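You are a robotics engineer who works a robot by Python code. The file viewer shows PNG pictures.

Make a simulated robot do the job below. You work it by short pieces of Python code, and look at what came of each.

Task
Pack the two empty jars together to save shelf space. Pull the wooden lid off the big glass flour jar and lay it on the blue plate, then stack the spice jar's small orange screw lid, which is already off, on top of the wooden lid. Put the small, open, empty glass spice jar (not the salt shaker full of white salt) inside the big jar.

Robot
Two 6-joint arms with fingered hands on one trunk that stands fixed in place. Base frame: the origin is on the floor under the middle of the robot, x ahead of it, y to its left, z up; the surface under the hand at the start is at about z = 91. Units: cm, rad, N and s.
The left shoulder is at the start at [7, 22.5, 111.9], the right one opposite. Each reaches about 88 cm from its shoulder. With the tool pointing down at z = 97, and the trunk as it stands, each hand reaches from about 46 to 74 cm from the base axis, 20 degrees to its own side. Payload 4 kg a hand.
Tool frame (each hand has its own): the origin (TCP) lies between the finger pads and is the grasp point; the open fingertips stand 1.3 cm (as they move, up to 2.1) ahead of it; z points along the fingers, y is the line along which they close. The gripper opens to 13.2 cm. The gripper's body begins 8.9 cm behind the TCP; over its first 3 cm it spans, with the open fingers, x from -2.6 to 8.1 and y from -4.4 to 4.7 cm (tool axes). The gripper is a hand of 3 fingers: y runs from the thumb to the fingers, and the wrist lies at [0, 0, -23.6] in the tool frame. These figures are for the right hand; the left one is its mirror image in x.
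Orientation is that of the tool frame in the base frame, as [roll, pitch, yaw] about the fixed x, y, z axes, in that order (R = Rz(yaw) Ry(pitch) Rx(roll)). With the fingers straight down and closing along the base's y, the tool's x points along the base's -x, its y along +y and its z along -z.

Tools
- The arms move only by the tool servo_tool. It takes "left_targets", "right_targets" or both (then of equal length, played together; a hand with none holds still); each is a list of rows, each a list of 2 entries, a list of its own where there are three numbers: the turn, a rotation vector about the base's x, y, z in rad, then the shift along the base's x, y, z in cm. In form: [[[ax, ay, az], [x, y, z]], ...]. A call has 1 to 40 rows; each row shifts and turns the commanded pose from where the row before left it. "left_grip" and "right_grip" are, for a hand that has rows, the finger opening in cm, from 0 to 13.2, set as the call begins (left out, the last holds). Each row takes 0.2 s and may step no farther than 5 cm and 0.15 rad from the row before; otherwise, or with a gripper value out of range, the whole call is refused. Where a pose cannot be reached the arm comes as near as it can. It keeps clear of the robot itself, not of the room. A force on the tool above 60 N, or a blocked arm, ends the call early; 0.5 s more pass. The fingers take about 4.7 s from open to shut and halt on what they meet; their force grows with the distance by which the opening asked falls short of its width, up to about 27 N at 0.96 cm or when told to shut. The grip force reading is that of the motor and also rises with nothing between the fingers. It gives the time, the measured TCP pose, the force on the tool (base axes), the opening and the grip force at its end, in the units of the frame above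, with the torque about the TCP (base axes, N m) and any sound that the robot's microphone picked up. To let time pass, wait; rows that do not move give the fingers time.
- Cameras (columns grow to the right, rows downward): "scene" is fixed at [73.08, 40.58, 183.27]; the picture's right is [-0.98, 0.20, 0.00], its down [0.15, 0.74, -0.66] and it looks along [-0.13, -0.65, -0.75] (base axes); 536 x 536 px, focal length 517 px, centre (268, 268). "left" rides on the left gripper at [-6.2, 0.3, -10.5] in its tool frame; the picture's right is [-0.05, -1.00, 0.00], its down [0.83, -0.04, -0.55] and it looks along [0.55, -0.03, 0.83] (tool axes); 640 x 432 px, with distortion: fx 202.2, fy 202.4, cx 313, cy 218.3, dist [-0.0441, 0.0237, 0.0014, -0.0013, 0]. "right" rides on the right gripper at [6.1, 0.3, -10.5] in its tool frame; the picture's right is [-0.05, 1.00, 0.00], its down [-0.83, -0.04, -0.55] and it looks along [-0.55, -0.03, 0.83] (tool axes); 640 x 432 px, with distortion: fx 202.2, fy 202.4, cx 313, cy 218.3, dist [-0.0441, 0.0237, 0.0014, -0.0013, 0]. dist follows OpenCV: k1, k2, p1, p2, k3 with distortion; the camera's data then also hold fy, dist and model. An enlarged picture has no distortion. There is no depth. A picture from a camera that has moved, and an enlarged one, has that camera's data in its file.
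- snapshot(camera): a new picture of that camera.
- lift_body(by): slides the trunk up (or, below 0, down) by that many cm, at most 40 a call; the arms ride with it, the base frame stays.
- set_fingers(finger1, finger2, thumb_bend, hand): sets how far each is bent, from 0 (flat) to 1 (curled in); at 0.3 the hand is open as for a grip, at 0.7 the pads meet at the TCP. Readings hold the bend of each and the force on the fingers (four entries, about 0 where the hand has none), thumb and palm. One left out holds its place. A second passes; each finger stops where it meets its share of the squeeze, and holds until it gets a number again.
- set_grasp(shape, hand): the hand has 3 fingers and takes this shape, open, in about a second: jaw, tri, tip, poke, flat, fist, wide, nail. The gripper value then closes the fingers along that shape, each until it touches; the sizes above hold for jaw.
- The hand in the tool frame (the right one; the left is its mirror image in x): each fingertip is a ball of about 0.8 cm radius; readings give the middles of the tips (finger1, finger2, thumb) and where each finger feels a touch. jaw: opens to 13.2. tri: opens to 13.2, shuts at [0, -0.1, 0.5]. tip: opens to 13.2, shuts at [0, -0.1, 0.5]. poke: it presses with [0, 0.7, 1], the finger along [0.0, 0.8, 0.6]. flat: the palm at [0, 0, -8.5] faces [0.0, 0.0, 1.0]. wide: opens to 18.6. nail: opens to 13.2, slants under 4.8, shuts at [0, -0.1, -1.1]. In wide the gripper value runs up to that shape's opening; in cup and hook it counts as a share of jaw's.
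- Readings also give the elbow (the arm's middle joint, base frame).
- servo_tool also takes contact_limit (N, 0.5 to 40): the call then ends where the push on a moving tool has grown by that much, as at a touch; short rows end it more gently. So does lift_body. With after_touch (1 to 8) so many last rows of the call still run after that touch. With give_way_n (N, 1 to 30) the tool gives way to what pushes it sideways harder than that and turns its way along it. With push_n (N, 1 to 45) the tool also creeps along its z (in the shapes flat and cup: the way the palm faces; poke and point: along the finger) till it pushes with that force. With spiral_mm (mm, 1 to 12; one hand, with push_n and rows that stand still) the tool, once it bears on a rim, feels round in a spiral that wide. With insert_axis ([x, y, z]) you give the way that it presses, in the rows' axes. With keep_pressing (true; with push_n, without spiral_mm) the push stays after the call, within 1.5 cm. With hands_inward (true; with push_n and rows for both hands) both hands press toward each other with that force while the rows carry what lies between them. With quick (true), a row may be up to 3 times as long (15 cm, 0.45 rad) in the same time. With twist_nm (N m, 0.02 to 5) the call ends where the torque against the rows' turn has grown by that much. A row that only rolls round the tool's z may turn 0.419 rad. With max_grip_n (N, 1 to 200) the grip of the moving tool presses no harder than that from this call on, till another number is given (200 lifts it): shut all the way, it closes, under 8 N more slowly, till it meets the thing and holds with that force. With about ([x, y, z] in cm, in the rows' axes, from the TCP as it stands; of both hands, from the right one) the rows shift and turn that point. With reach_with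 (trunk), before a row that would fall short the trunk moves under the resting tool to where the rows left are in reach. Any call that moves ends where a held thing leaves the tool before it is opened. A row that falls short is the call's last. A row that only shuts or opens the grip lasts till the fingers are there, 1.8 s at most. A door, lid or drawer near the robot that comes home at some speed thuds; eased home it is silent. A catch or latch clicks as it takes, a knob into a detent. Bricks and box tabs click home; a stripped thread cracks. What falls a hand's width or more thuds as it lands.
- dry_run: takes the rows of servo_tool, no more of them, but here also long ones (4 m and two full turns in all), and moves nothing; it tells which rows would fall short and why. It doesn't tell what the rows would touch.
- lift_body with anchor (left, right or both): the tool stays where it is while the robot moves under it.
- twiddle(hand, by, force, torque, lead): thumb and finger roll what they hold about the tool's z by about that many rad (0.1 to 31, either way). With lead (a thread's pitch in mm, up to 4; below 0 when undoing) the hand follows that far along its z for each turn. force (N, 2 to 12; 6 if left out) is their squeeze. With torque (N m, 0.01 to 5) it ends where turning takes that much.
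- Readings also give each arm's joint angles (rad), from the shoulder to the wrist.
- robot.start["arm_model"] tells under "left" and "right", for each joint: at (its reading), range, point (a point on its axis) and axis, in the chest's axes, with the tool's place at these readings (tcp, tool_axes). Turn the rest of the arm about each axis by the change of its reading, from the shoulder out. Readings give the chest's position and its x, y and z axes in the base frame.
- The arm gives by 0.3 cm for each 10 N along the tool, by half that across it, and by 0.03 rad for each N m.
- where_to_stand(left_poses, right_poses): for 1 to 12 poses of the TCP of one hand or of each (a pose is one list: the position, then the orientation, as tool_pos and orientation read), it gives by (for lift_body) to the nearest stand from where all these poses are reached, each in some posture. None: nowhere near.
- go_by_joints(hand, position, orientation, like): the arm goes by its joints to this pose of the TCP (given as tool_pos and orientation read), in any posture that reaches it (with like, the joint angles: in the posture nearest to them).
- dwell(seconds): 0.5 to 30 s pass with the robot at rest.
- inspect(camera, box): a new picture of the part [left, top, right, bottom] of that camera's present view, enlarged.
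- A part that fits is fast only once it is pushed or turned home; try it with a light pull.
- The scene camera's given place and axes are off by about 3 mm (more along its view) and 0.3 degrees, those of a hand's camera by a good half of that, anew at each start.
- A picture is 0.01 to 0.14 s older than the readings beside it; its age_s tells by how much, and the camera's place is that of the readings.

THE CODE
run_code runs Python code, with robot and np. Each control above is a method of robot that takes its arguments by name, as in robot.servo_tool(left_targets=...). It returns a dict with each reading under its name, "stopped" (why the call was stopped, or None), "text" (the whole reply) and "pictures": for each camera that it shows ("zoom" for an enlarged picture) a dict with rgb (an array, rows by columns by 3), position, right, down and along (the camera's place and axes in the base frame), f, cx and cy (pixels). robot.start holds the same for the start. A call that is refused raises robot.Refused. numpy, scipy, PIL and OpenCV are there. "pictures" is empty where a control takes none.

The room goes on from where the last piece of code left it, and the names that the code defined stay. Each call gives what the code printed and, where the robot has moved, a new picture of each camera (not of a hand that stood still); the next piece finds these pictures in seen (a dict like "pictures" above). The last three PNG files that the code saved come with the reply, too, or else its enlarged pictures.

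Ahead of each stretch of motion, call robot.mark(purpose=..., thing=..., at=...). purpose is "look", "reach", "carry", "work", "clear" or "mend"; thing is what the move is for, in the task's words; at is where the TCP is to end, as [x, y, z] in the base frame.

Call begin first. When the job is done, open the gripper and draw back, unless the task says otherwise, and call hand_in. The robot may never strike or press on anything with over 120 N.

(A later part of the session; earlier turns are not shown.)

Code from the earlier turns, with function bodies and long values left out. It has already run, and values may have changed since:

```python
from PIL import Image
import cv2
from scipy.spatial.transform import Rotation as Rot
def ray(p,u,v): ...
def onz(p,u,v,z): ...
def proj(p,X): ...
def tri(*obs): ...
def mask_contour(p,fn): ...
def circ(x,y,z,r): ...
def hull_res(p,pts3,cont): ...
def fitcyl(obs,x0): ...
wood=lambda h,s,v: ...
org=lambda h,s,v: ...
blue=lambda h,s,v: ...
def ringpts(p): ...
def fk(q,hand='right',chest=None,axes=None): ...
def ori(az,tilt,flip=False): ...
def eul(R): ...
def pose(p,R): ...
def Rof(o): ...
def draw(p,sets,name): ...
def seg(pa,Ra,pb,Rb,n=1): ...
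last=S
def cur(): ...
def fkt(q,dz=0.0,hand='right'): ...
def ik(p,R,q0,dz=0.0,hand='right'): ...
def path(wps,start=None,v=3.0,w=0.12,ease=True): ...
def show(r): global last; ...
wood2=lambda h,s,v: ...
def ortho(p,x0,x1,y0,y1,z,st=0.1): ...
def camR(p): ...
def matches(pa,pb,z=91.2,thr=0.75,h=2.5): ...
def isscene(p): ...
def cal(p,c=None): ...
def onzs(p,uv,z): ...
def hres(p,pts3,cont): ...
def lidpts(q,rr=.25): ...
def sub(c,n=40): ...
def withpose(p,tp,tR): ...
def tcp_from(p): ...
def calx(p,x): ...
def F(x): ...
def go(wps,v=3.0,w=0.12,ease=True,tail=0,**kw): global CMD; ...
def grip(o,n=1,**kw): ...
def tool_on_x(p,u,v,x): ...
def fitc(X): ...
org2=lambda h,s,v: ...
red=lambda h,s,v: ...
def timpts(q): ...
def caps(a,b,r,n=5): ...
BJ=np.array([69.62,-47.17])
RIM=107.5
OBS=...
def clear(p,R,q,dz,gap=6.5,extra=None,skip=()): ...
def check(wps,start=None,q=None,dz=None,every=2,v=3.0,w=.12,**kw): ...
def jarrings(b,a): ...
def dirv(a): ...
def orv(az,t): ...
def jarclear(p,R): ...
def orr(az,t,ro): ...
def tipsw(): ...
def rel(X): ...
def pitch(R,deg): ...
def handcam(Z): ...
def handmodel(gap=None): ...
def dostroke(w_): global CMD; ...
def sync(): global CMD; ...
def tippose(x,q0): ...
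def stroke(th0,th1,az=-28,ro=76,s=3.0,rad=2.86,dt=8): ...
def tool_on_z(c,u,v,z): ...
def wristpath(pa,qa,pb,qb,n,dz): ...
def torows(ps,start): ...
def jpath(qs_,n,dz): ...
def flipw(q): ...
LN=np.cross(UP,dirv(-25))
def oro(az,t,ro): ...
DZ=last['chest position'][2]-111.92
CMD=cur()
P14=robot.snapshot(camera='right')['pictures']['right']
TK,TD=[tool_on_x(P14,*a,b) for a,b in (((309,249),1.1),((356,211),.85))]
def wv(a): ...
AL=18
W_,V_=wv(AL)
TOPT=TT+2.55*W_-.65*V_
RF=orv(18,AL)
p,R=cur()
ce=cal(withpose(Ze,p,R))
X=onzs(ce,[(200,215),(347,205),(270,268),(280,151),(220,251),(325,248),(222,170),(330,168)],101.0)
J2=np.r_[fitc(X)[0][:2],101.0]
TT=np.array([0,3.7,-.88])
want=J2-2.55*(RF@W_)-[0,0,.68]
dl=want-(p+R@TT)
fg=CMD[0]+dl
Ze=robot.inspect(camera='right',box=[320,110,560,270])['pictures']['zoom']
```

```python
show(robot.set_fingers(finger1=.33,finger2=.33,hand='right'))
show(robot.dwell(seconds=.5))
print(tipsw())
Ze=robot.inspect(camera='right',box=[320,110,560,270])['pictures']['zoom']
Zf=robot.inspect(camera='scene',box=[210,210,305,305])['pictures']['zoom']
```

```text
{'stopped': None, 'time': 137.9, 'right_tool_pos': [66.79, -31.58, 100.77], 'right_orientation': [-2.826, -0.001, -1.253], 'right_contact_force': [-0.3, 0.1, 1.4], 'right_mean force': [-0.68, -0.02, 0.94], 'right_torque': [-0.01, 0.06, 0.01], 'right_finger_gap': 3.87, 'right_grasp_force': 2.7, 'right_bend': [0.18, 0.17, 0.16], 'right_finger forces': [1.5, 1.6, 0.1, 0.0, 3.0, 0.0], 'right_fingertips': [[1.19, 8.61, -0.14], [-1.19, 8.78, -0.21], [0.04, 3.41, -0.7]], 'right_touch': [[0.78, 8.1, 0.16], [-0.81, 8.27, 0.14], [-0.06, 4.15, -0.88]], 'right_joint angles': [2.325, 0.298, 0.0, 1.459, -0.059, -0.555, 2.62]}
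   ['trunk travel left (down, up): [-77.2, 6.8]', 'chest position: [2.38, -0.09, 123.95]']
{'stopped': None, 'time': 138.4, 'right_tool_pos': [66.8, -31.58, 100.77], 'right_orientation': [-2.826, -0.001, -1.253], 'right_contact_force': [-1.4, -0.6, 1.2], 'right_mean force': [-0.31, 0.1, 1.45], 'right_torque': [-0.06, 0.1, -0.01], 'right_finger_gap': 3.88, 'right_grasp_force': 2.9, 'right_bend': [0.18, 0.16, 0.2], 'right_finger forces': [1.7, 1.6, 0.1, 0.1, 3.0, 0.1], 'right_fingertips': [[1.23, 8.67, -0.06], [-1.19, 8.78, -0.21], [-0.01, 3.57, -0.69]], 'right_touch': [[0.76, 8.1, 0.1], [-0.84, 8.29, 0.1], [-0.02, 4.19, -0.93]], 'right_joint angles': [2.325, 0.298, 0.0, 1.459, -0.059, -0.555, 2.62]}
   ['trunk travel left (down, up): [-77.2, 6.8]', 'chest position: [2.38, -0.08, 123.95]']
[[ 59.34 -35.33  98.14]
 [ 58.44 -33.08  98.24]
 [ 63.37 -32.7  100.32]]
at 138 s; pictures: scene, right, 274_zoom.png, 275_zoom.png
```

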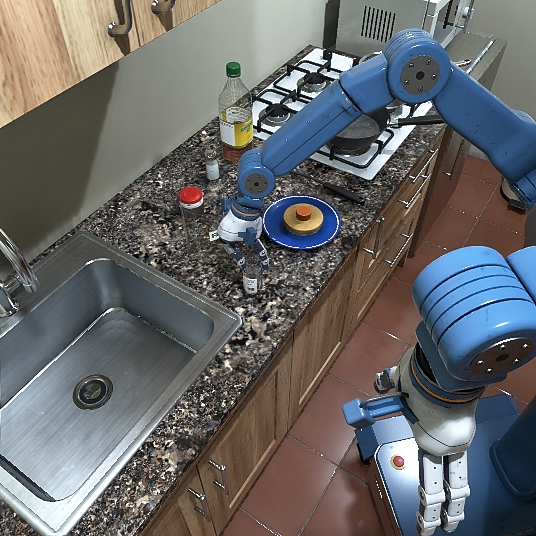

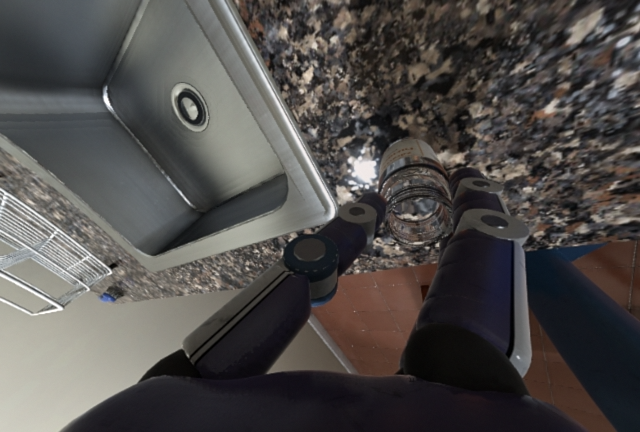

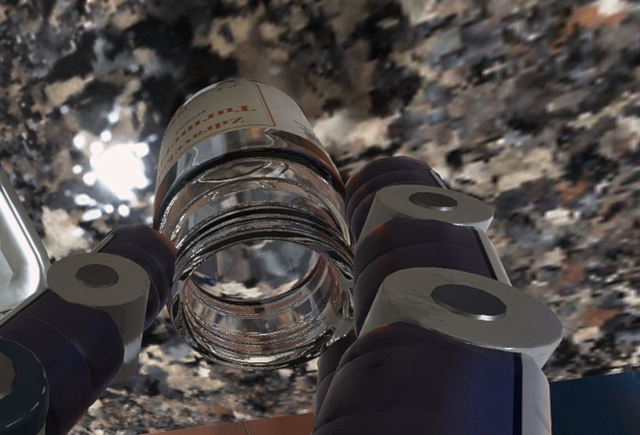

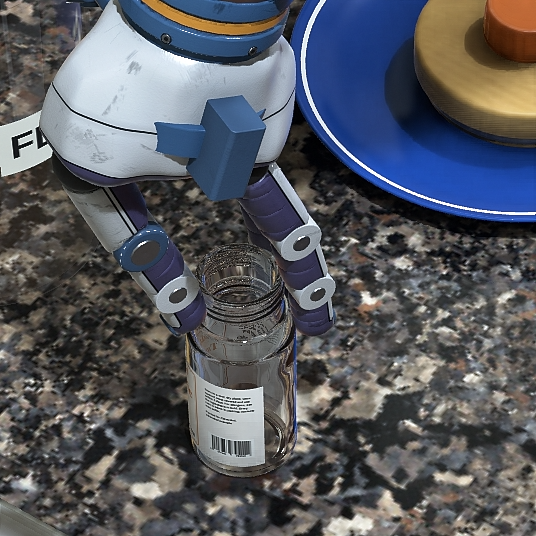

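```python
show(robot.set_fingers(finger1=.45,finger2=.45,hand='right'))
p,R=CMD
robot.mark(purpose='carry',thing='spice jar',at=[float(x) for x in np.r_[BJ,101.4]-RF@TOPT])
if last['right_finger forces'][4]>2.5:
    go([(p+[0,0,.8],R)],v=.25,ease=False,tail=3)
Ze=robot.inspect(camera='right',box=[320,110,560,270])['pictures']['zoom']
Zf=robot.inspect(camera='scene',box=[210,210,305,305])['pictures']['zoom']
```

```text
{'stopped': None, 'time': 139.3, 'right_tool_pos': [66.76, -31.58, 100.79], 'right_orientation': [-2.829, -0.002, -1.253], 'right_contact_force': [-0.8, -0.5, 1.9], 'right_mean force': [-0.56, -0.54, 1.54], 'right_torque': [-0.07, 0.17, 0.01], 'right_finger_gap': 3.82, 'right_grasp_force': 4.8, 'right_bend': [0.19, 0.17, 0.17], 'right_finger forces': [2.5, 2.8, 0.0, 0.0, 4.0, 0.1], 'right_fingertips': [[1.15, 8.66, -0.07], [-1.15, 8.7, -0.14], [-0.03, 3.37, -0.65]], 'right_touch': [[0.85, 7.97, 0.24], [-0.79, 8.21, 0.13], [0.03, 4.07, -0.84]], 'right_joint angles': [2.325, 0.297, 0.0, 1.457, -0.061, -0.559, 2.621]}
   ['trunk travel left (down, up): [-77.2, 6.8]', 'chest position: [2.36, -0.08, 123.95]']
{'stopped': None, 'time': 140.8, 'right_tool_pos': [66.88, -31.51, 101.31], 'right_orientation': [-2.822, -0.001, -1.254], 'right_contact_force': [-0.5, 0.3, -1.2], 'right_mean force': [-0.22, -0.2, -1.16], 'right_torque': [0.01, -0.08, 0.0], 'right_finger_gap': 3.75, 'right_grasp_force': 3.9, 'right_bend': [0.2, 0.18, 0.19], 'right_finger forces': [2.1, 2.3, 0.1, 0.0, 4.4, 0.0], 'right_fingertips': [[1.28, 8.39, 0.13], [-1.11, 8.61, -0.01], [-0.03, 3.37, -0.65]], 'right_touch': [[0.79, 7.95, 0.53], [-0.82, 6.81, -2.24], [-0.02, 3.93, -0.8]], 'right_joint angles': [2.339, 0.3, 0.0, 1.463, -0.063, -0.562, 2.621]}
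   ["right joints allow a turn about the tool's z of: [0.349, -5.585]", 'trunk travel left (down, up): [-77.2, 6.8]', 'chest position: [2.42, -0.09, 123.95]']
   cmd [ 66.83 -31.5  101.32] [-2.827, 0.0, -1.257]
at 141 s; pictures: scene, right, 279_zoom.png, 280_zoom.png
```

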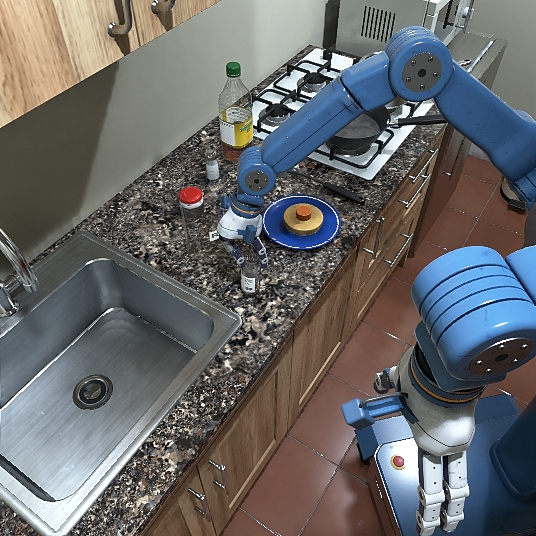

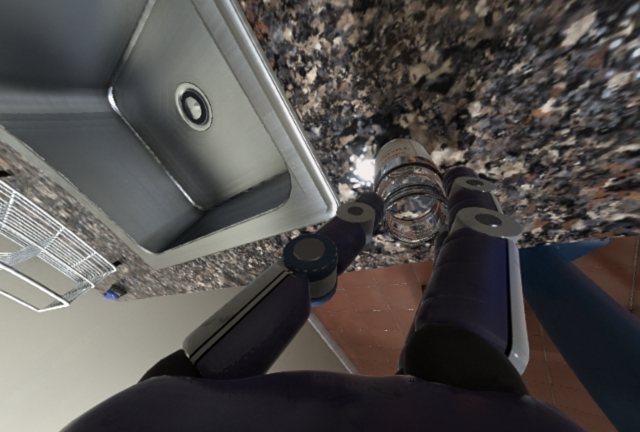

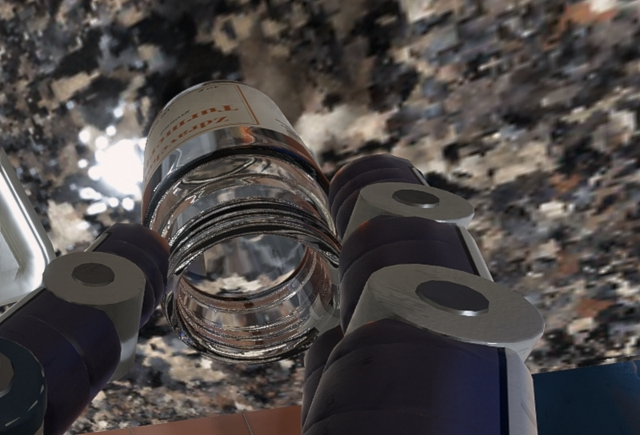

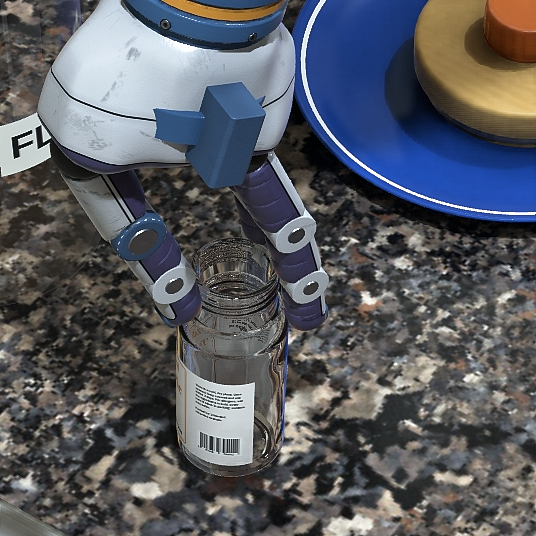

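```python
show(robot.dwell(seconds=1.0))
Ze2=robot.inspect(camera='right',box=[320,110,560,270])['pictures']['zoom']
g1,g2=[cv2.cvtColor(np.ascontiguousarray(z['rgb'][90:360,150:340]),cv2.COLOR_RGB2GRAY).astype(np.float32) for z in(Ze,Ze2)];print('creep px',cv2.phaseCorrelate(g1,g2))
p,R=cur();ce=cal(withpose(Ze2,p,R));cs=cal(Zf)
top,e=tri((ce,253,292),(cs,234,262));print('top',top,e,R.T@(top-p))
for a in(13,):
    ax=R@wv(a)[1];sets=list(zip(jarrings(top+9.9*ax,-ax),((0,255,255),(0,255,0),(255,0,0))))
draw(ce,sets,'a.png');draw(cs,sets,'b.png')
P15=robot.snapshot(camera='right')['pictures']['right']
print([tool_on_x(P15,*a,b) for a,b in (((309,248),1.1),((355,210),.85),((488,220),2.3),((472,182),2.15))])
zr2=robot.inspect(camera='scene',box=[172,176,232,226])['pictures']['zoom'];draw(cal(zr2),[(circ(*BJ,RIM,4.9),(255,255,0))],'c.png')
```

```text
{'stopped': None, 'time': 141.8, 'right_tool_pos': [66.88, -31.51, 101.3], 'right_orientation': [-2.822, -0.001, -1.254], 'right_contact_force': [0.4, 0.2, -0.8], 'right_mean force': [0.16, 0.2, -1.07], 'right_torque': [0.01, -0.05, -0.02], 'right_finger_gap': 3.75, 'right_grasp_force': 4.1, 'right_bend': [0.2, 0.18, 0.19], 'right_finger forces': [2.0, 2.3, 0.0, 0.0, 4.2, 0.0], 'right_fingertips': [[1.28, 8.39, 0.13], [-1.11, 8.61, -0.01], [-0.03, 3.37, -0.65]], 'right_touch': [[0.81, 8.0, 0.48], [-0.89, 6.85, -2.34], [0.0, 3.99, -0.81]], 'right_joint angles': [2.339, 0.298, 0.0, 1.463, -0.063, -0.562, 2.621]}
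   ['trunk travel left (down, up): [-77.2, 6.8]', 'chest position: [2.42, -0.1, 123.95]']
creep px ((-0.052165416680679755, 0.016635120582009222), 0.9884933810911061)
top [ 61.32 -33.49 101.51] [0.19, 0.19] [ 0.15  5.53 -2.05]
[array([ 1.1 ,  0.  , -4.93]), array([ 0.85,  2.2 , -2.03]), array([ 2.3 ,  5.79, -5.3 ]), array([ 2.15,  7.42, -2.13])]
at 142 s; pictures: scene, a.png, b.png, c.png
```

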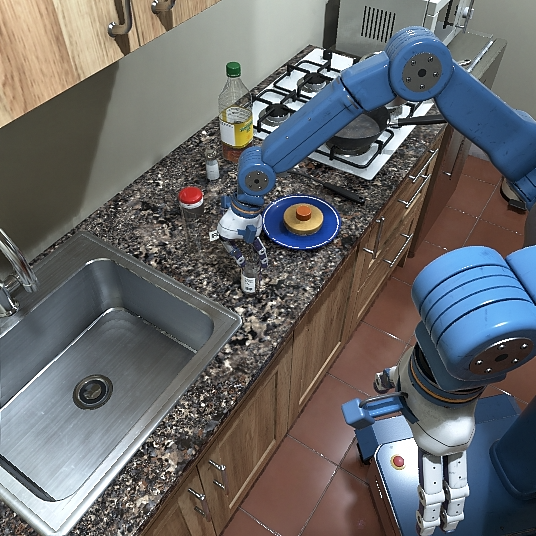

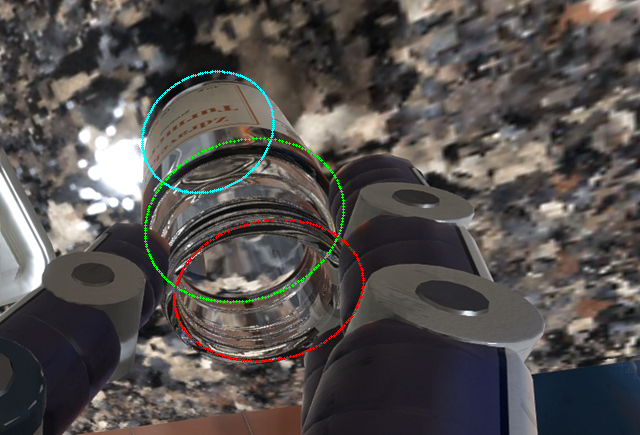

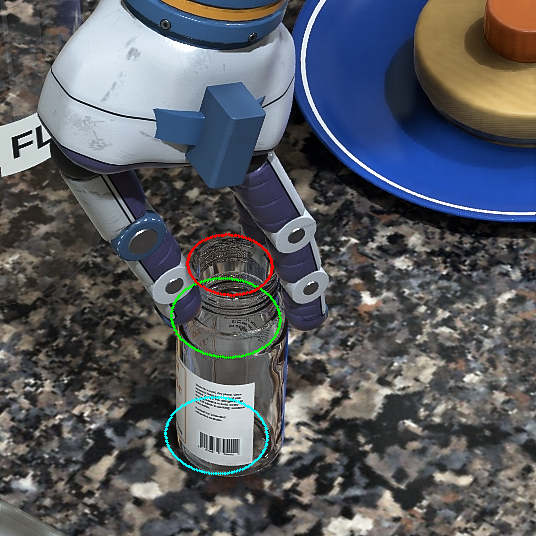

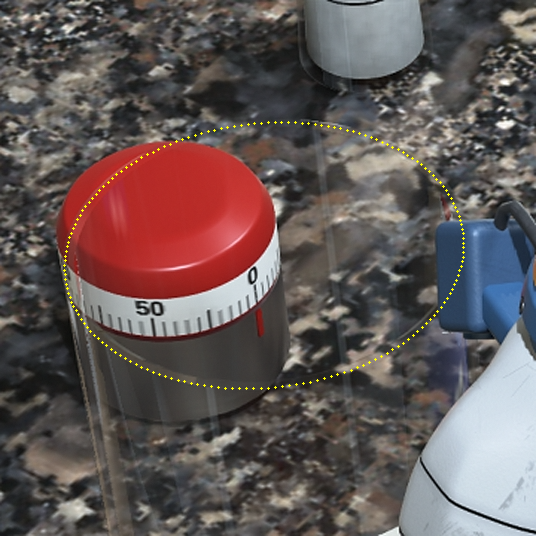

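```python
from scipy.optimize import minimize
HF=((5.85,-5.3),(7.5,-2.15),(8.5,.05));HT=((0,-4.95),(2.2,-2.05),(3.4,-.65))
TOPT=np.array([.05,5.3,-2.0]);AX=wv(15.3)[1];BOT=TOPT+9.9*AX
JS=np.array(caps(TOPT+4.0*AX,TOPT+8.2*AX,2.1,6))
def fine(op=0):
    s=[]
    for x,G in((1.2,HF),(-1.2,HF),(0,HT)):
        b=[x,3.6 if x else -3.4,-9.1];k,d,t=[np.array([x,*a]) for a in G]
        if x: k=k+.45*op*wv(27)[0];d=d+.8*op*wv(27)[0];t=t+op*wv(27)[0]
        s+=caps(b,k,1.1,14)+caps(k,d,1.0,8)+caps(d,t,.9,6)
    return np.vstack([s,handmodel()[45:],JS])
def room(p,R,H,ri=4.7):
    X=p+H[:,:3]@R.T;r=np.hypot(X[:,0]-BJ[0],X[:,1]-BJ[1]);dr=np.maximum(np.abs(r-(ri+5)/2)-(5-ri)/2,0)
    return (np.hypot(dr,np.maximum(X[:,2]-RIM,0))-H[:,3]).min()
BJ=np.array([69.72,-47.12])
def best(R,zb,H):
    p0_=np.r_[BJ,zb]-R@BOT
    r=minimize(lambda d:-room(p0_+np.r_[d,0],R,H),[0.01,0.01],method='Nelder-Mead',options=dict(initial_simplex=[[0,0],[.7,0],[0,.7]]));return p0_+np.r_[r.x,0],-r.fun,r.x
for a in(16,19,22,25,28):
    print(a,[(round(best(orv(18,a),zb,fine(op))[1],2),best(orv(18,a),zb,fine(op))[2]) for zb,op in((91.5,0),(91.5,.5),(94,0))])
```

```text
16 [(np.float64(-1.1), array([0., 0.])), (np.float64(-1.1), array([0., 0.])), (np.float64(0.29), array([-0.62, -0.25]))]
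19 [(np.float64(0.06), array([-0.5 , -0.22])), (np.float64(-0.17), array([-0.27, -0.14])), (np.float64(0.52), array([-0.04, -0.07]))]
22 [(np.float64(0.33), array([ 0.11, -0.02])), (np.float64(0.1), array([0.35, 0.06])), (np.float64(0.73), array([0.53, 0.12]))]
25 [(np.float64(0.53), array([0.77, 0.2 ])), (np.float64(0.34), array([0.95, 0.26])), (np.float64(0.87), array([1.12, 0.31]))]
28 [(np.float64(0.53), array([1.6 , 0.47])), (np.float64(0.53), array([1.6 , 0.47])), (np.float64(0.93), array([1.75, 0.52]))]
at 142 s; pictures: none, as the robot has not moved
```

```python
OBS.pop('spice',None)
RI=orv(12,24);pin,rm,_=best(RI,91.5,fine(.25));print(pin,rm)
RE=Rot.from_rotvec(-LN*np.radians(8)).as_matrix()@RI
pe=np.r_[BJ,109.3]+.7*dirv(-5)-RE@BOT
p,R=CMD;b0=p+R@BOT
Rm_=Rot.from_rotvec(-LN*np.radians(5)).as_matrix()@orv(16,21)
wps=[(p+[0,0,7],R),(np.array([62,-36,107.8])-Rm_@BOT,Rm_),(np.array([65.5,-41,109.7])-RE@BOT,RE),(pe,RE)]
rows,q=check(wps,v=2,w=.07,every=2,extra=JS)
d=robot.dry_run(right_targets=rows+seg(pe,RE,pin,RI,6));print(len(rows),d['text'])
mc=min(min(clear(p_,R_,ik(p_,R_,q,DZ)[0],DZ,extra=JS).values()) for p_,R_ in path(wps,start=CMD,v=2,w=.07)[1]);print(mc)
if 'every row' in d['text'] and mc>=1.2:
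    go(wps,v=2,w=.07,tail=1)
    Ze=robot.inspect(camera='right',box=[280,70,540,280])['pictures']['zoom']
    Zf=robot.inspect(camera='scene',box=[140,10,380,250])['pictures']['zoom']
    p,R=cur();ce=handcam(Ze)
    Image.fromarray(Ze['rgb']).resize((1280,int(Ze['rgb'].shape[0]*1280/Ze['rgb'].shape[1])),Image.LANCZOS).save('a.png');draw(ce,[(circ(*BJ,RIM,4.88),(255,255,0))],'b.png');Image.fromarray(Zf['rgb']).save('c.png')
```

```text
[ 74.44 -46.12 101.61] 0.3725805659065411
[ 66.83 -31.5  101.79] [ 2.34  0.3   0.    1.46 -0.06 -0.58  2.63] 0.0 {}
[ 66.83 -31.5  104.63] [ 2.39  0.29  0.    1.45 -0.08 -0.63  2.65] 0.0 {}
[ 66.83 -31.5  108.46] [ 2.46  0.29  0.    1.43 -0.09 -0.72  2.67] 0.0 {}
[ 66.49 -31.97 112.24] [ 2.54  0.3   0.    1.44 -0.13 -0.76  2.7 ] 0.0 {}
[ 65.92 -33.09 115.86] [ 2.63  0.33  0.    1.48 -0.19 -0.75  2.73] 0.0 {}
[ 65.99 -35.34 118.8 ] [ 2.71  0.39  0.    1.5  -0.28 -0.72  2.78] 0.0 {}
[ 67.67 -38.52 120.07] [ 2.7   0.44  0.    1.44 -0.32 -0.7   2.79] 0.0 {'big': 3.3}
[ 69.76 -41.72 120.16] [ 2.61  0.47  0.    1.28 -0.27 -0.76  2.7 ] 0.0 {'big': 1.7}
[ 72.08 -44.52 119.96] [ 2.49  0.48  0.    1.08 -0.18 -0.84  2.6 ] 0.0 {'big': 1.5, 'cab': 4.3}
[ 73.17 -45.66 119.77] [ 2.43  0.47  0.    0.98 -0.14 -0.88  2.56] 0.0 {'big': 1.3, 'cab': 3.5}
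19 every row is in reach
right fingertips at the last pose, as now bent (base frame): [[67.3, -49.0, 98.1], [66.6, -46.7, 98.1], [71.2, -46.9, 100.8]]
1.3
{'stopped': None, 'time': 146.0, 'right_tool_pos': [73.16, -45.61, 119.66], 'right_orientation': [-2.613, -0.086, -1.364], 'right_contact_force': [0.7, 0.2, -0.4], 'right_torque': [0.02, -0.06, -0.01], 'right_finger_gap': 3.75, 'right_grasp_force': 4.3, 'right_bend': [0.2, 0.19, 0.2], 'right_finger forces': [2.0, 2.4, 0.0, 0.1, 4.2, 0.1], 'right_fingertips': [[1.28, 8.39, 0.13], [-1.11, 8.61, -0.01], [-0.03, 3.37, -0.65]], 'right_touch': [[0.81, 6.71, -2.21], [-0.79, 6.87, -2.32], [-0.01, 3.98, -0.79]], 'right_joint angles': [2.428, 0.475, 0.0, 0.976, -0.14, -0.885, 2.555]}
   ["right joints allow a turn about the tool's z of: [0.349, -5.411]", 'trunk travel left (down, up): [-77.2, 6.8]', 'chest position: [2.42, -0.1, 123.95]']
   cmd [ 73.17 -45.66 119.77] [-2.611, -0.084, -1.366]
at 146 s; pictures: scene, right, a.png, b.png, c.png
```

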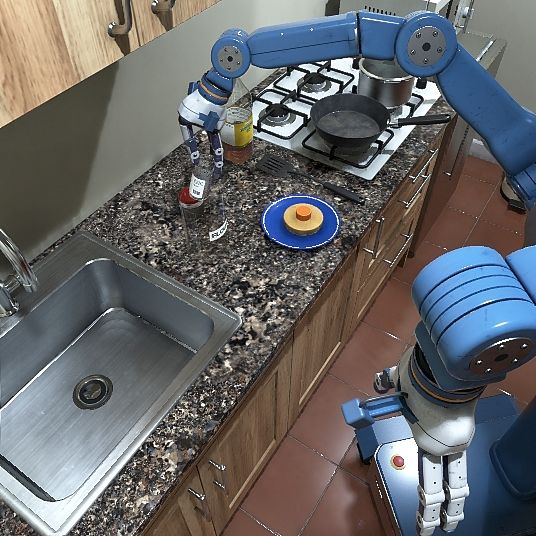

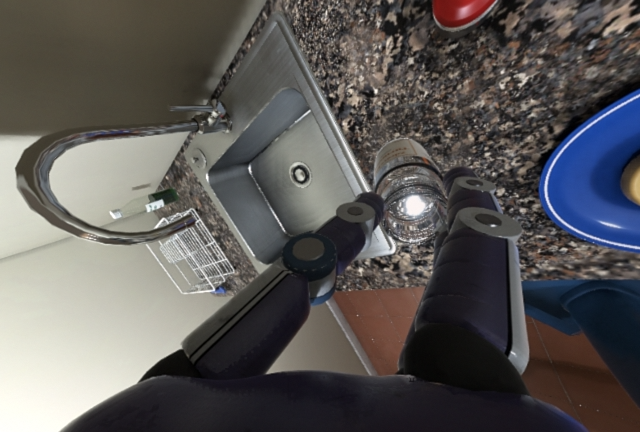

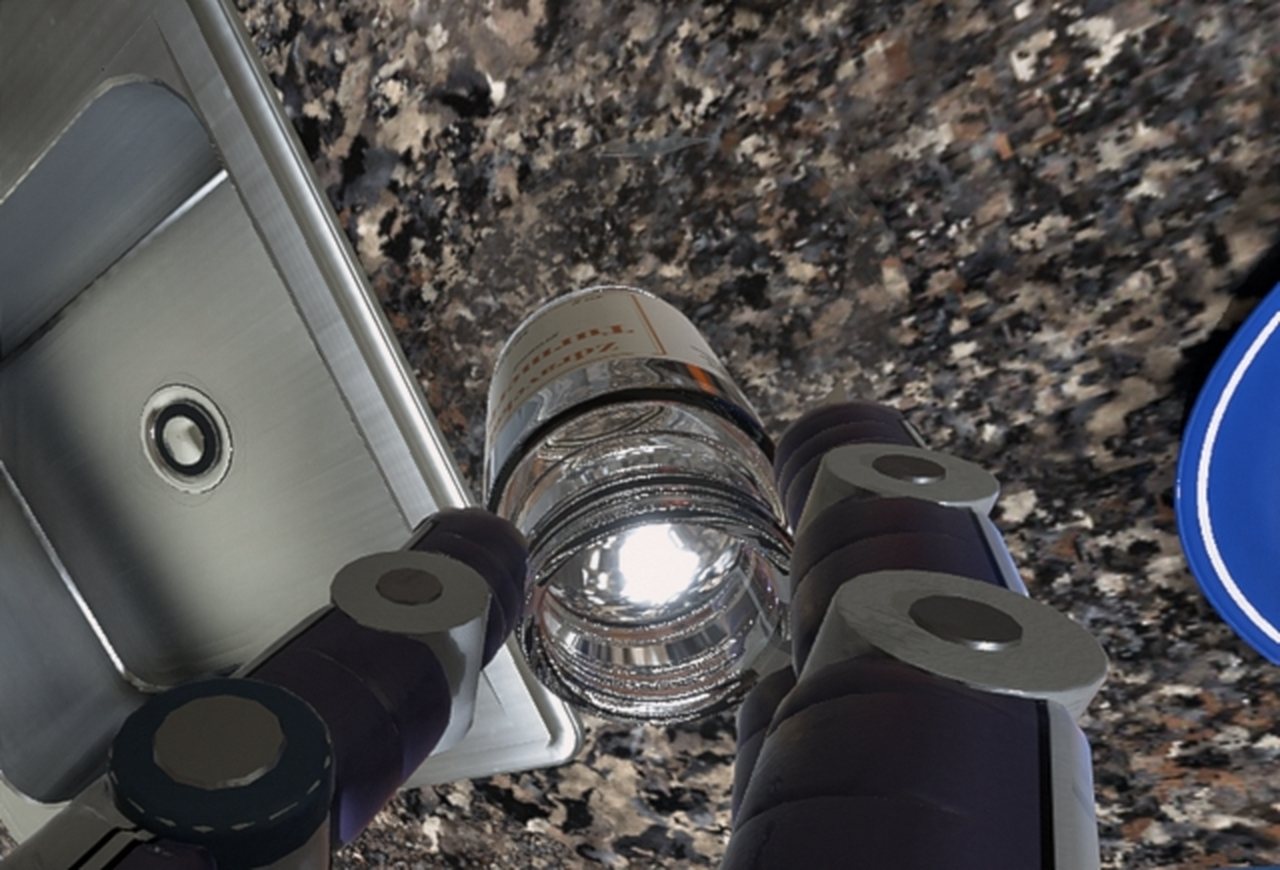

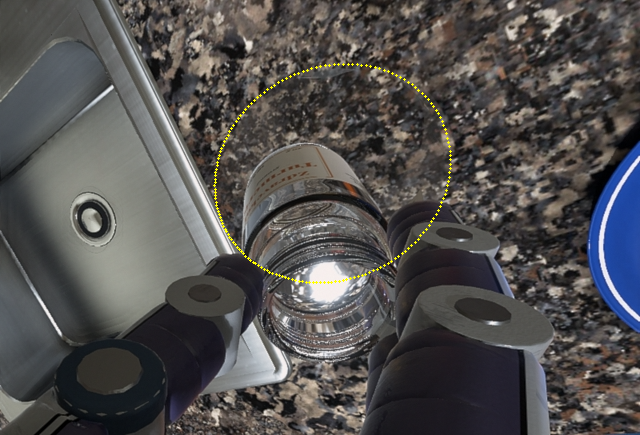

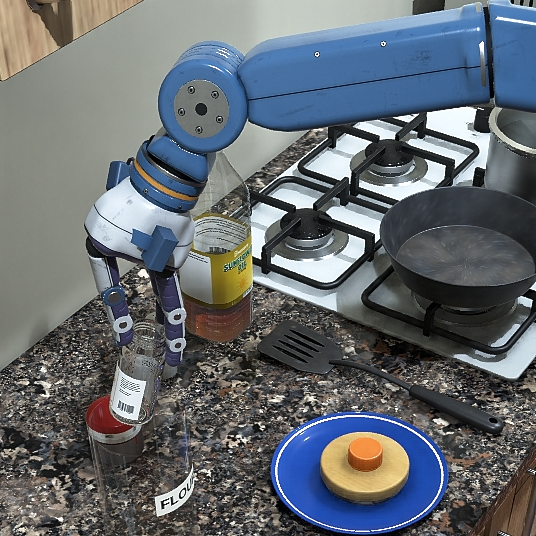

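```python
H=fine(0)
R1=Rot.from_rotvec(-LN*np.radians(4)).as_matrix()@RI
wps=[(best(R1,104.5,H)[0],R1),(best(RI,100,H)[0],RI),(best(RI,95,H)[0],RI)]
rows,ps=path(wps,start=CMD,v=1.3,w=.04)
print([round(room(p_,R_,H),2) for p_,R_ in ps],[w_[0] for w_ in wps])
print(min(clear(p_,R_,ik(p_,R_,last['right_joint angles'],DZ)[0],DZ)['cab'] for p_,R_ in ps))
go(wps,v=1.3,w=.04,tail=2)
Ze=robot.inspect(camera='right',box=[260,60,560,300])['pictures']['zoom']
Zf=robot.inspect(camera='scene',box=[160,150,250,245])['pictures']['zoom']
ce=handcam(Ze)
Image.fromarray(Ze['rgb']).resize((1280,int(Ze['rgb'].shape[0]*1280/Ze['rgb'].shape[1])),Image.LANCZOS).save('a.png');draw(ce,[(circ(*BJ,RIM,4.88),(255,255,0))],'b.png');Image.fromarray(Zf['rgb']).resize((1072,1072),Image.LANCZOS).save('c.png')
```

```text
[np.float64(3.37), np.float64(3.03), np.float64(2.64), np.float64(2.46), np.float64(2.41), np.float64(1.74), np.float64(1.24), np.float64(1.22), np.float64(1.37), np.float64(1.27), np.float64(1.16), np.float64(0.99), np.float64(0.93), np.float64(0.94)] [array([ 73.68, -45.9 , 114.82]), array([ 75.24, -45.95, 110.11]), array([ 74.84, -46.03, 105.11])]
3.7
{'stopped': None, 'time': 149.9, 'right_tool_pos': [74.95, -46.18, 105.29], 'right_orientation': [-2.726, 0.0, -1.354], 'right_contact_force': [-0.1, 0.5, -0.5], 'right_mean force': [-0.09, -0.11, -1.02], 'right_torque': [0.05, -0.07, -0.02], 'right_finger_gap': 3.75, 'right_grasp_force': 4.7, 'right_bend': [0.2, 0.19, 0.21], 'right_finger forces': [1.9, 2.3, 0.1, 0.0, 4.3, 0.0], 'right_fingertips': [[1.28, 8.39, 0.13], [-1.11, 8.61, -0.01], [-0.03, 3.37, -0.65]], 'right_touch': [[0.83, 6.69, -2.14], [-0.79, 6.78, -2.27], [-0.04, 4.02, -0.78]], 'right_joint angles': [2.044, 0.459, 0.0, 0.723, 0.072, -0.934, 2.442]}
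   ["right joints allow a turn about the tool's z of: [0.524, -5.411]", 'trunk travel left (down, up): [-77.2, 6.8]', 'chest position: [2.43, -0.1, 123.95]']
   cmd [ 74.84 -46.03 105.11] [-2.723, -0.0, -1.361]
at 150 s; pictures: scene, right, a.png, b.png, c.png
```

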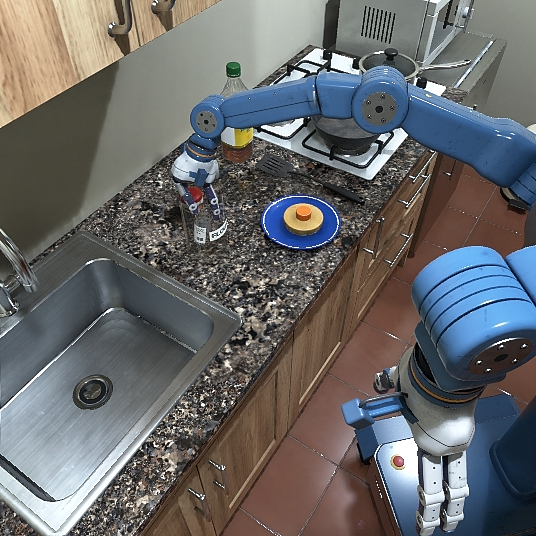

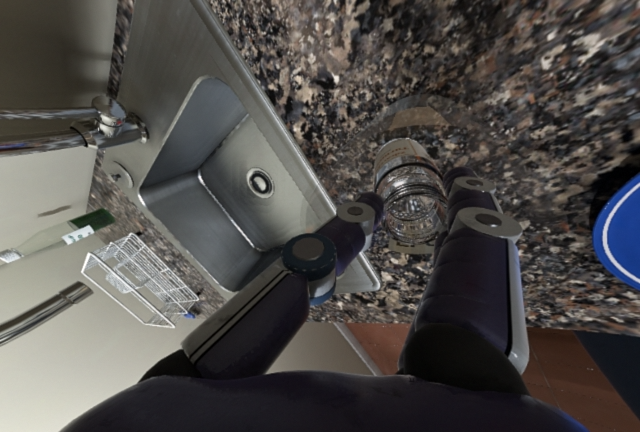

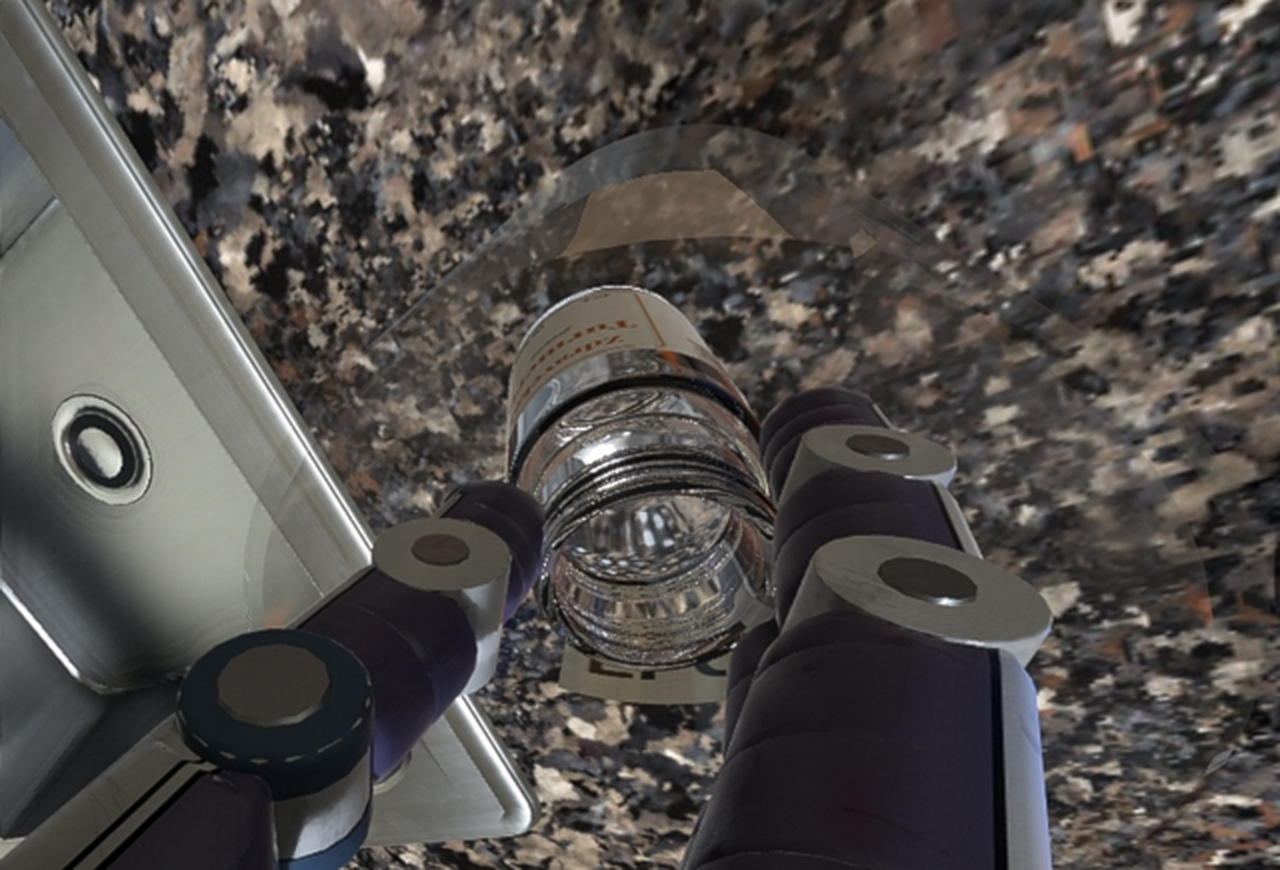

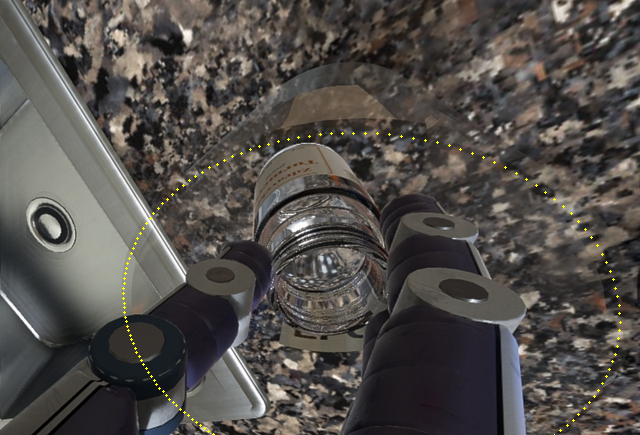

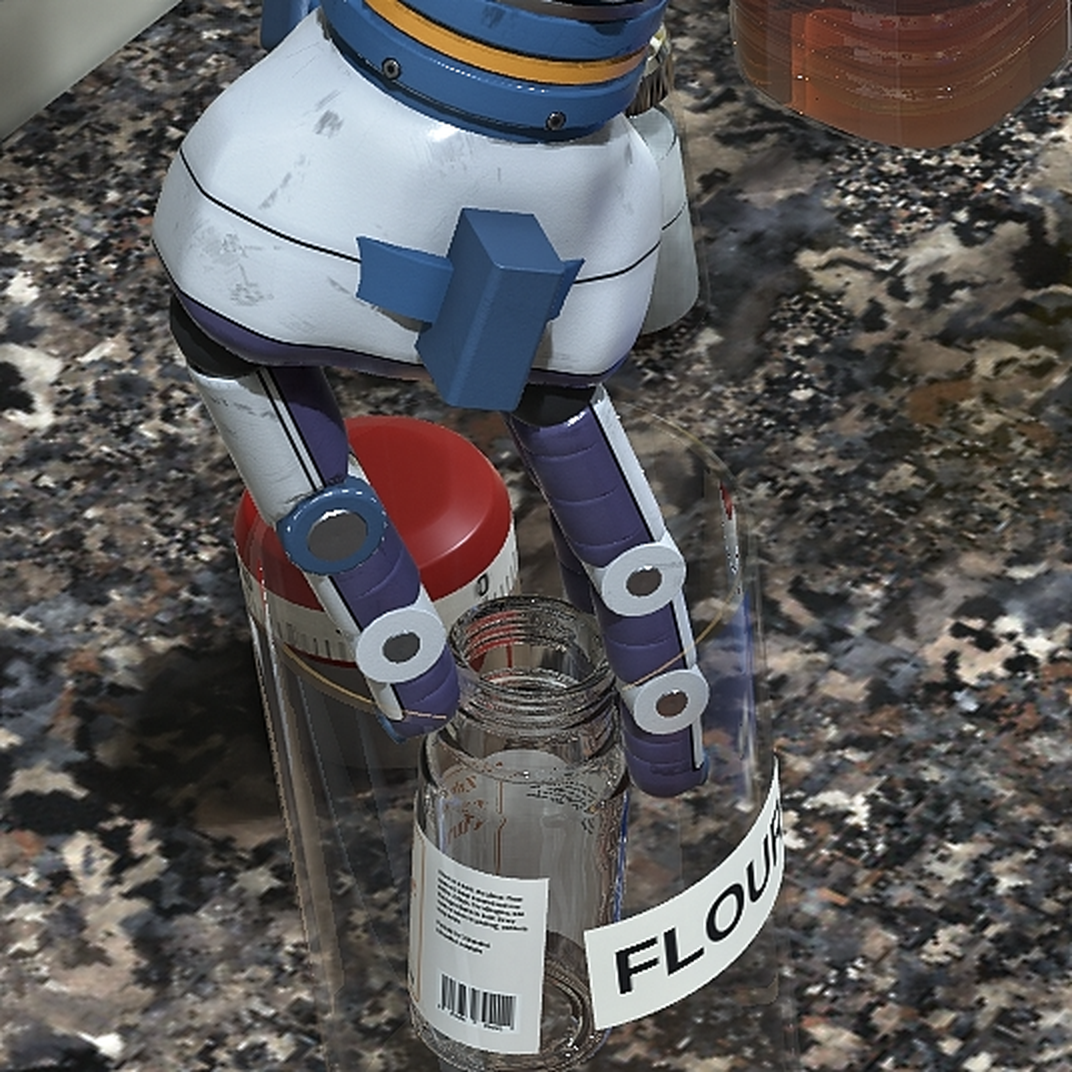

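```python
H=fine(.15)
wps=[(best(RI,92.6,H)[0],RI),(best(RI,91.7,H)[0],RI),(best(RI,91.7,H)[0]-[0,0,.8],RI)];print([w_[0] for w_ in wps])
rows,_=path(wps,start=CMD,v=.3,ease=False);d=robot.dry_run(right_targets=rows);print(d['text'])
if 'every row' in d['text']:
    go(wps,v=.3,ease=False,contact_limit=2.2)
    show(robot.dwell(seconds=.5));p,R=cur();print('jar bottom',p+R@BOT)
    Zf=robot.inspect(camera='scene',box=[155,160,260,265])['pictures']['zoom']
    Ze=robot.inspect(camera='right',box=[260,60,560,300])['pictures']['zoom']
```

```text
[array([ 74.55, -46.09, 102.71]), array([ 74.42, -46.12, 101.81]), array([ 74.42, -46.12, 101.01])]
every row is in reach
right fingertips at the last pose, as now bent (base frame): [[67.3, -49.0, 97.6], [66.5, -46.7, 97.6], [71.2, -46.9, 100.3]]
{'stopped': "stopped in row 13 (right hand): the force on the tool changed by as much as was asked; the commanded pose now lies on the row's line, as far along as the tool got", 'time': 152.9, 'right_tool_pos': [74.29, -46.22, 101.95], 'right_orientation': [-2.737, 0.004, -1.361], 'right_contact_force': [0.0, 0.3, 1.1], 'right_torque': [-0.03, 0.09, -0.01], 'right_finger_gap': 3.73, 'right_grasp_force': 4.3, 'right_bend': [0.2, 0.19, 0.21], 'right_finger forces': [2.2, 2.6, 0.0, 0.1, 4.8, 0.1], 'right_fingertips': [[1.28, 8.39, 0.13], [-1.11, 8.61, -0.01], [-0.03, 3.37, -0.65]], 'right_touch': [[0.78, 6.72, -2.28], [-0.71, 6.78, -2.28], [-0.05, 3.96, -0.71]], 'right_joint angles': [2.016, 0.469, 0.0, 0.778, 0.084, -0.859, 2.424]}
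   ["right joints allow a turn about the tool's z of: [0.524, -5.411]", 'trunk travel left (down, up): [-77.2, 6.8]', 'chest position: [2.39, -0.09, 123.95]', "stopped in row 13 (right hand): the force on the tool changed by as much as was asked; the commanded pose now lies on the row's line, as far along as the tool got"]
   cmd [ 74.29 -46.22 101.95] [-2.737, 0.004, -1.361]
{'stopped': None, 'time': 153.5, 'right_tool_pos': [74.26, -46.2, 101.93], 'right_orientation': [-2.735, 0.003, -1.36], 'right_contact_force': [-0.2, -0.5, 2.7], 'right_mean force': [-0.04, 0.1, 2.56], 'right_torque': [-0.05, 0.11, 0.02], 'right_finger_gap': 3.73, 'right_grasp_force': 5.1, 'right_bend': [0.2, 0.19, 0.21], 'right_finger forces': [2.3, 2.6, 0.1, 0.1, 4.9, 0.0], 'right_fingertips': [[1.28, 8.39, 0.13], [-1.11, 8.61, -0.01], [-0.03, 3.37, -0.65]], 'right_touch': [[0.74, 6.76, -2.32], [-0.8, 6.74, -2.33], [0.01, 4.03, -0.8]], 'right_joint angles': [2.016, 0.469, 0.0, 0.778, 0.084, -0.859, 2.424]}
   ['trunk travel left (down, up): [-77.2, 6.8]', 'chest position: [2.37, -0.07, 123.95]']
jar bottom [ 70.08 -47.12  91.87]
at 153 s; pictures: scene, right, 299_zoom.png, 300_zoom.png
```

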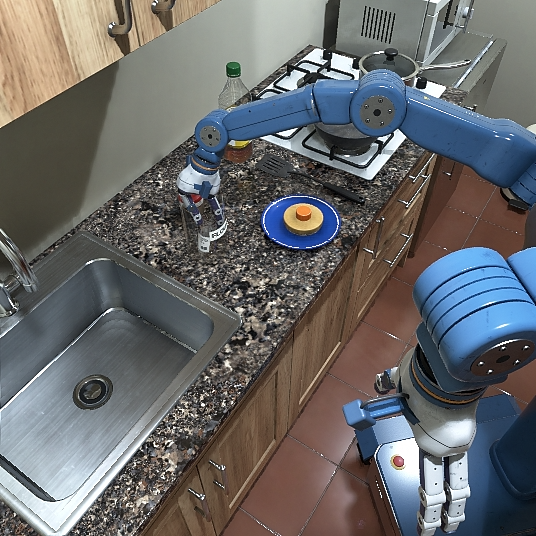

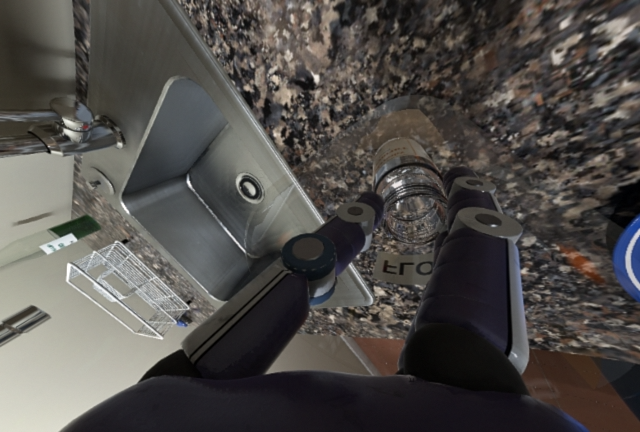

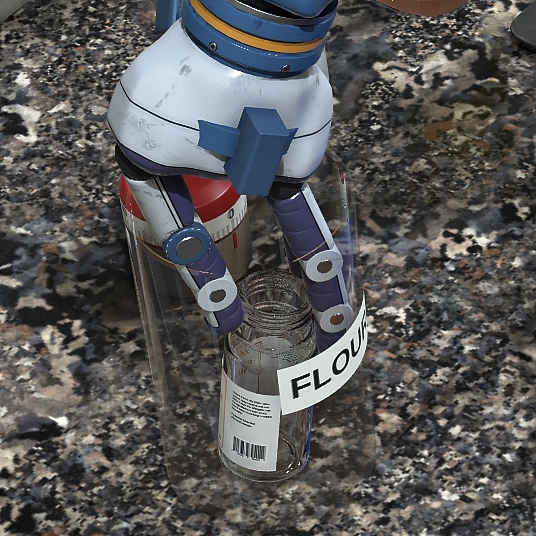

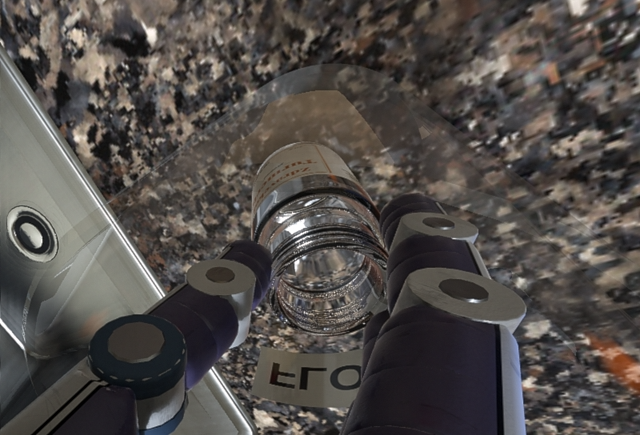

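```python
robot.mark(purpose='clear',thing='spice jar',at=[66.,-42.,119.])
show(robot.set_fingers(finger1=.155,finger2=.155,hand='right'))
Zf=robot.inspect(camera='scene',box=[155,160,260,265])['pictures']['zoom']
Ze=robot.inspect(camera='right',box=[320,110,560,270])['pictures']['zoom']
```

```text
{'stopped': None, 'time': 154.8, 'right_tool_pos': [74.44, -46.33, 101.98], 'right_orientation': [-2.73, -0.001, -1.359], 'right_contact_force': [-0.7, -0.2, -0.1], 'right_mean force': [0.6, -0.04, 0.62], 'right_torque': [-0.02, 0.04, 0.0], 'right_finger_gap': 4.2, 'right_grasp_force': 0.1, 'right_bend': [0.15, 0.16, 0.2], 'right_finger forces': [0.0, 0.0, 0.1, 0.0, 0.2, 0.0], 'right_fingertips': [[1.22, 8.88, -0.19], [-1.2, 8.87, -0.16], [-0.03, 3.37, -0.65]], 'right_joint angles': [2.016, 0.469, 0.0, 0.777, 0.087, -0.855, 2.421]}
   ['trunk travel left (down, up): [-77.2, 6.8]', 'chest position: [2.41, -0.09, 123.95]']
at 155 s; pictures: scene, right, 303_zoom.png, 304_zoom.png
```

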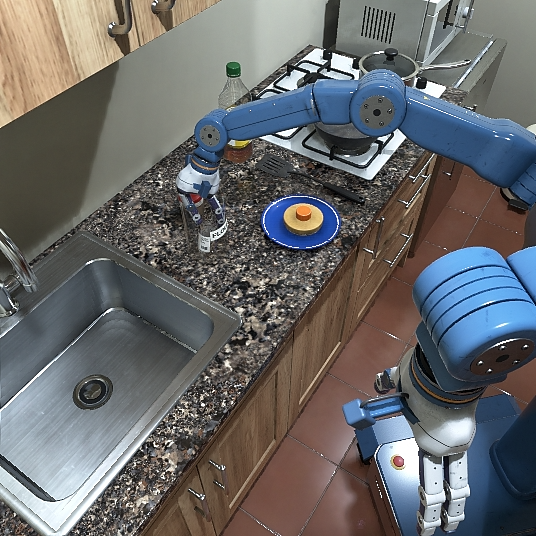

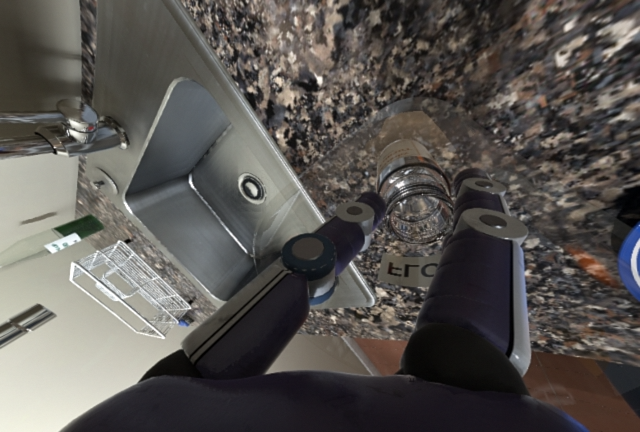

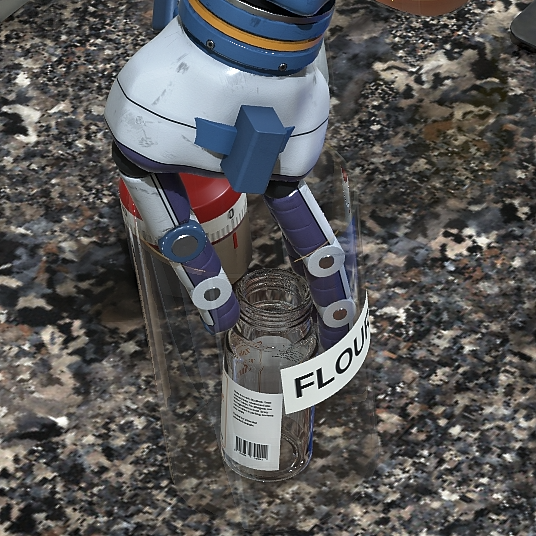

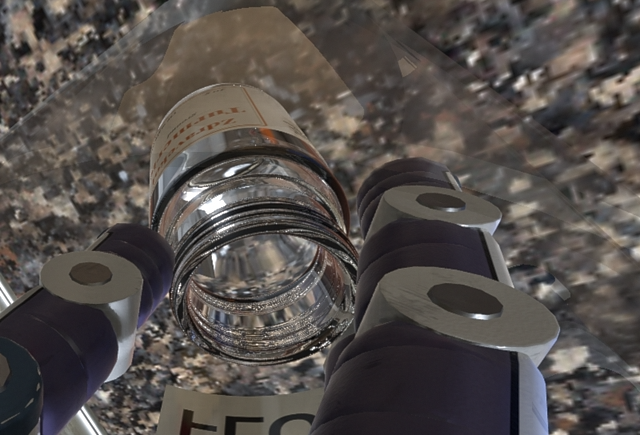

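```python
CMD=cur();sync();p,R=CMD
go([(p+[.2,.05,1.0],R),(p+[.55,.15,3.4],R),(p+[.8,.2,5.5],R)],v=.5,tail=3)
Zf=robot.inspect(camera='scene',box=[155,150,270,265])['pictures']['zoom']
Ze=robot.inspect(camera='right',box=[260,60,560,300])['pictures']['zoom']
```

```text
sync [0.03 0.11 0.03]
{'stopped': None, 'time': 159.1, 'right_tool_pos': [75.23, -46.04, 107.63], 'right_orientation': [-2.728, -0.001, -1.361], 'right_contact_force': [1.0, 1.0, -0.4], 'right_mean force': [0.18, 0.07, 0.5], 'right_torque': [-0.02, 0.04, -0.02], 'right_finger_gap': 4.21, 'right_grasp_force': 0.0, 'right_bend': [0.15, 0.15, 0.23], 'right_finger forces': [0.0, 0.0, 0.0, 0.0, 0.0, 0.0], 'right_fingertips': [[1.19, 8.99, -0.32], [-1.15, 8.97, -0.29], [-0.03, 3.37, -0.65]], 'right_joint angles': [2.066, 0.45, 0.0, 0.695, 0.054, -0.977, 2.468]}
   ["right joints allow a turn about the tool's z of: [0.524, -5.411]", 'trunk travel left (down, up): [-77.2, 6.8]', 'chest position: [2.4, -0.09, 123.95]']
   cmd [ 75.27 -46.02 107.51] [-2.73, -0.001, -1.359]
at 159 s; pictures: scene, right, 308_zoom.png, 309_zoom.png
```

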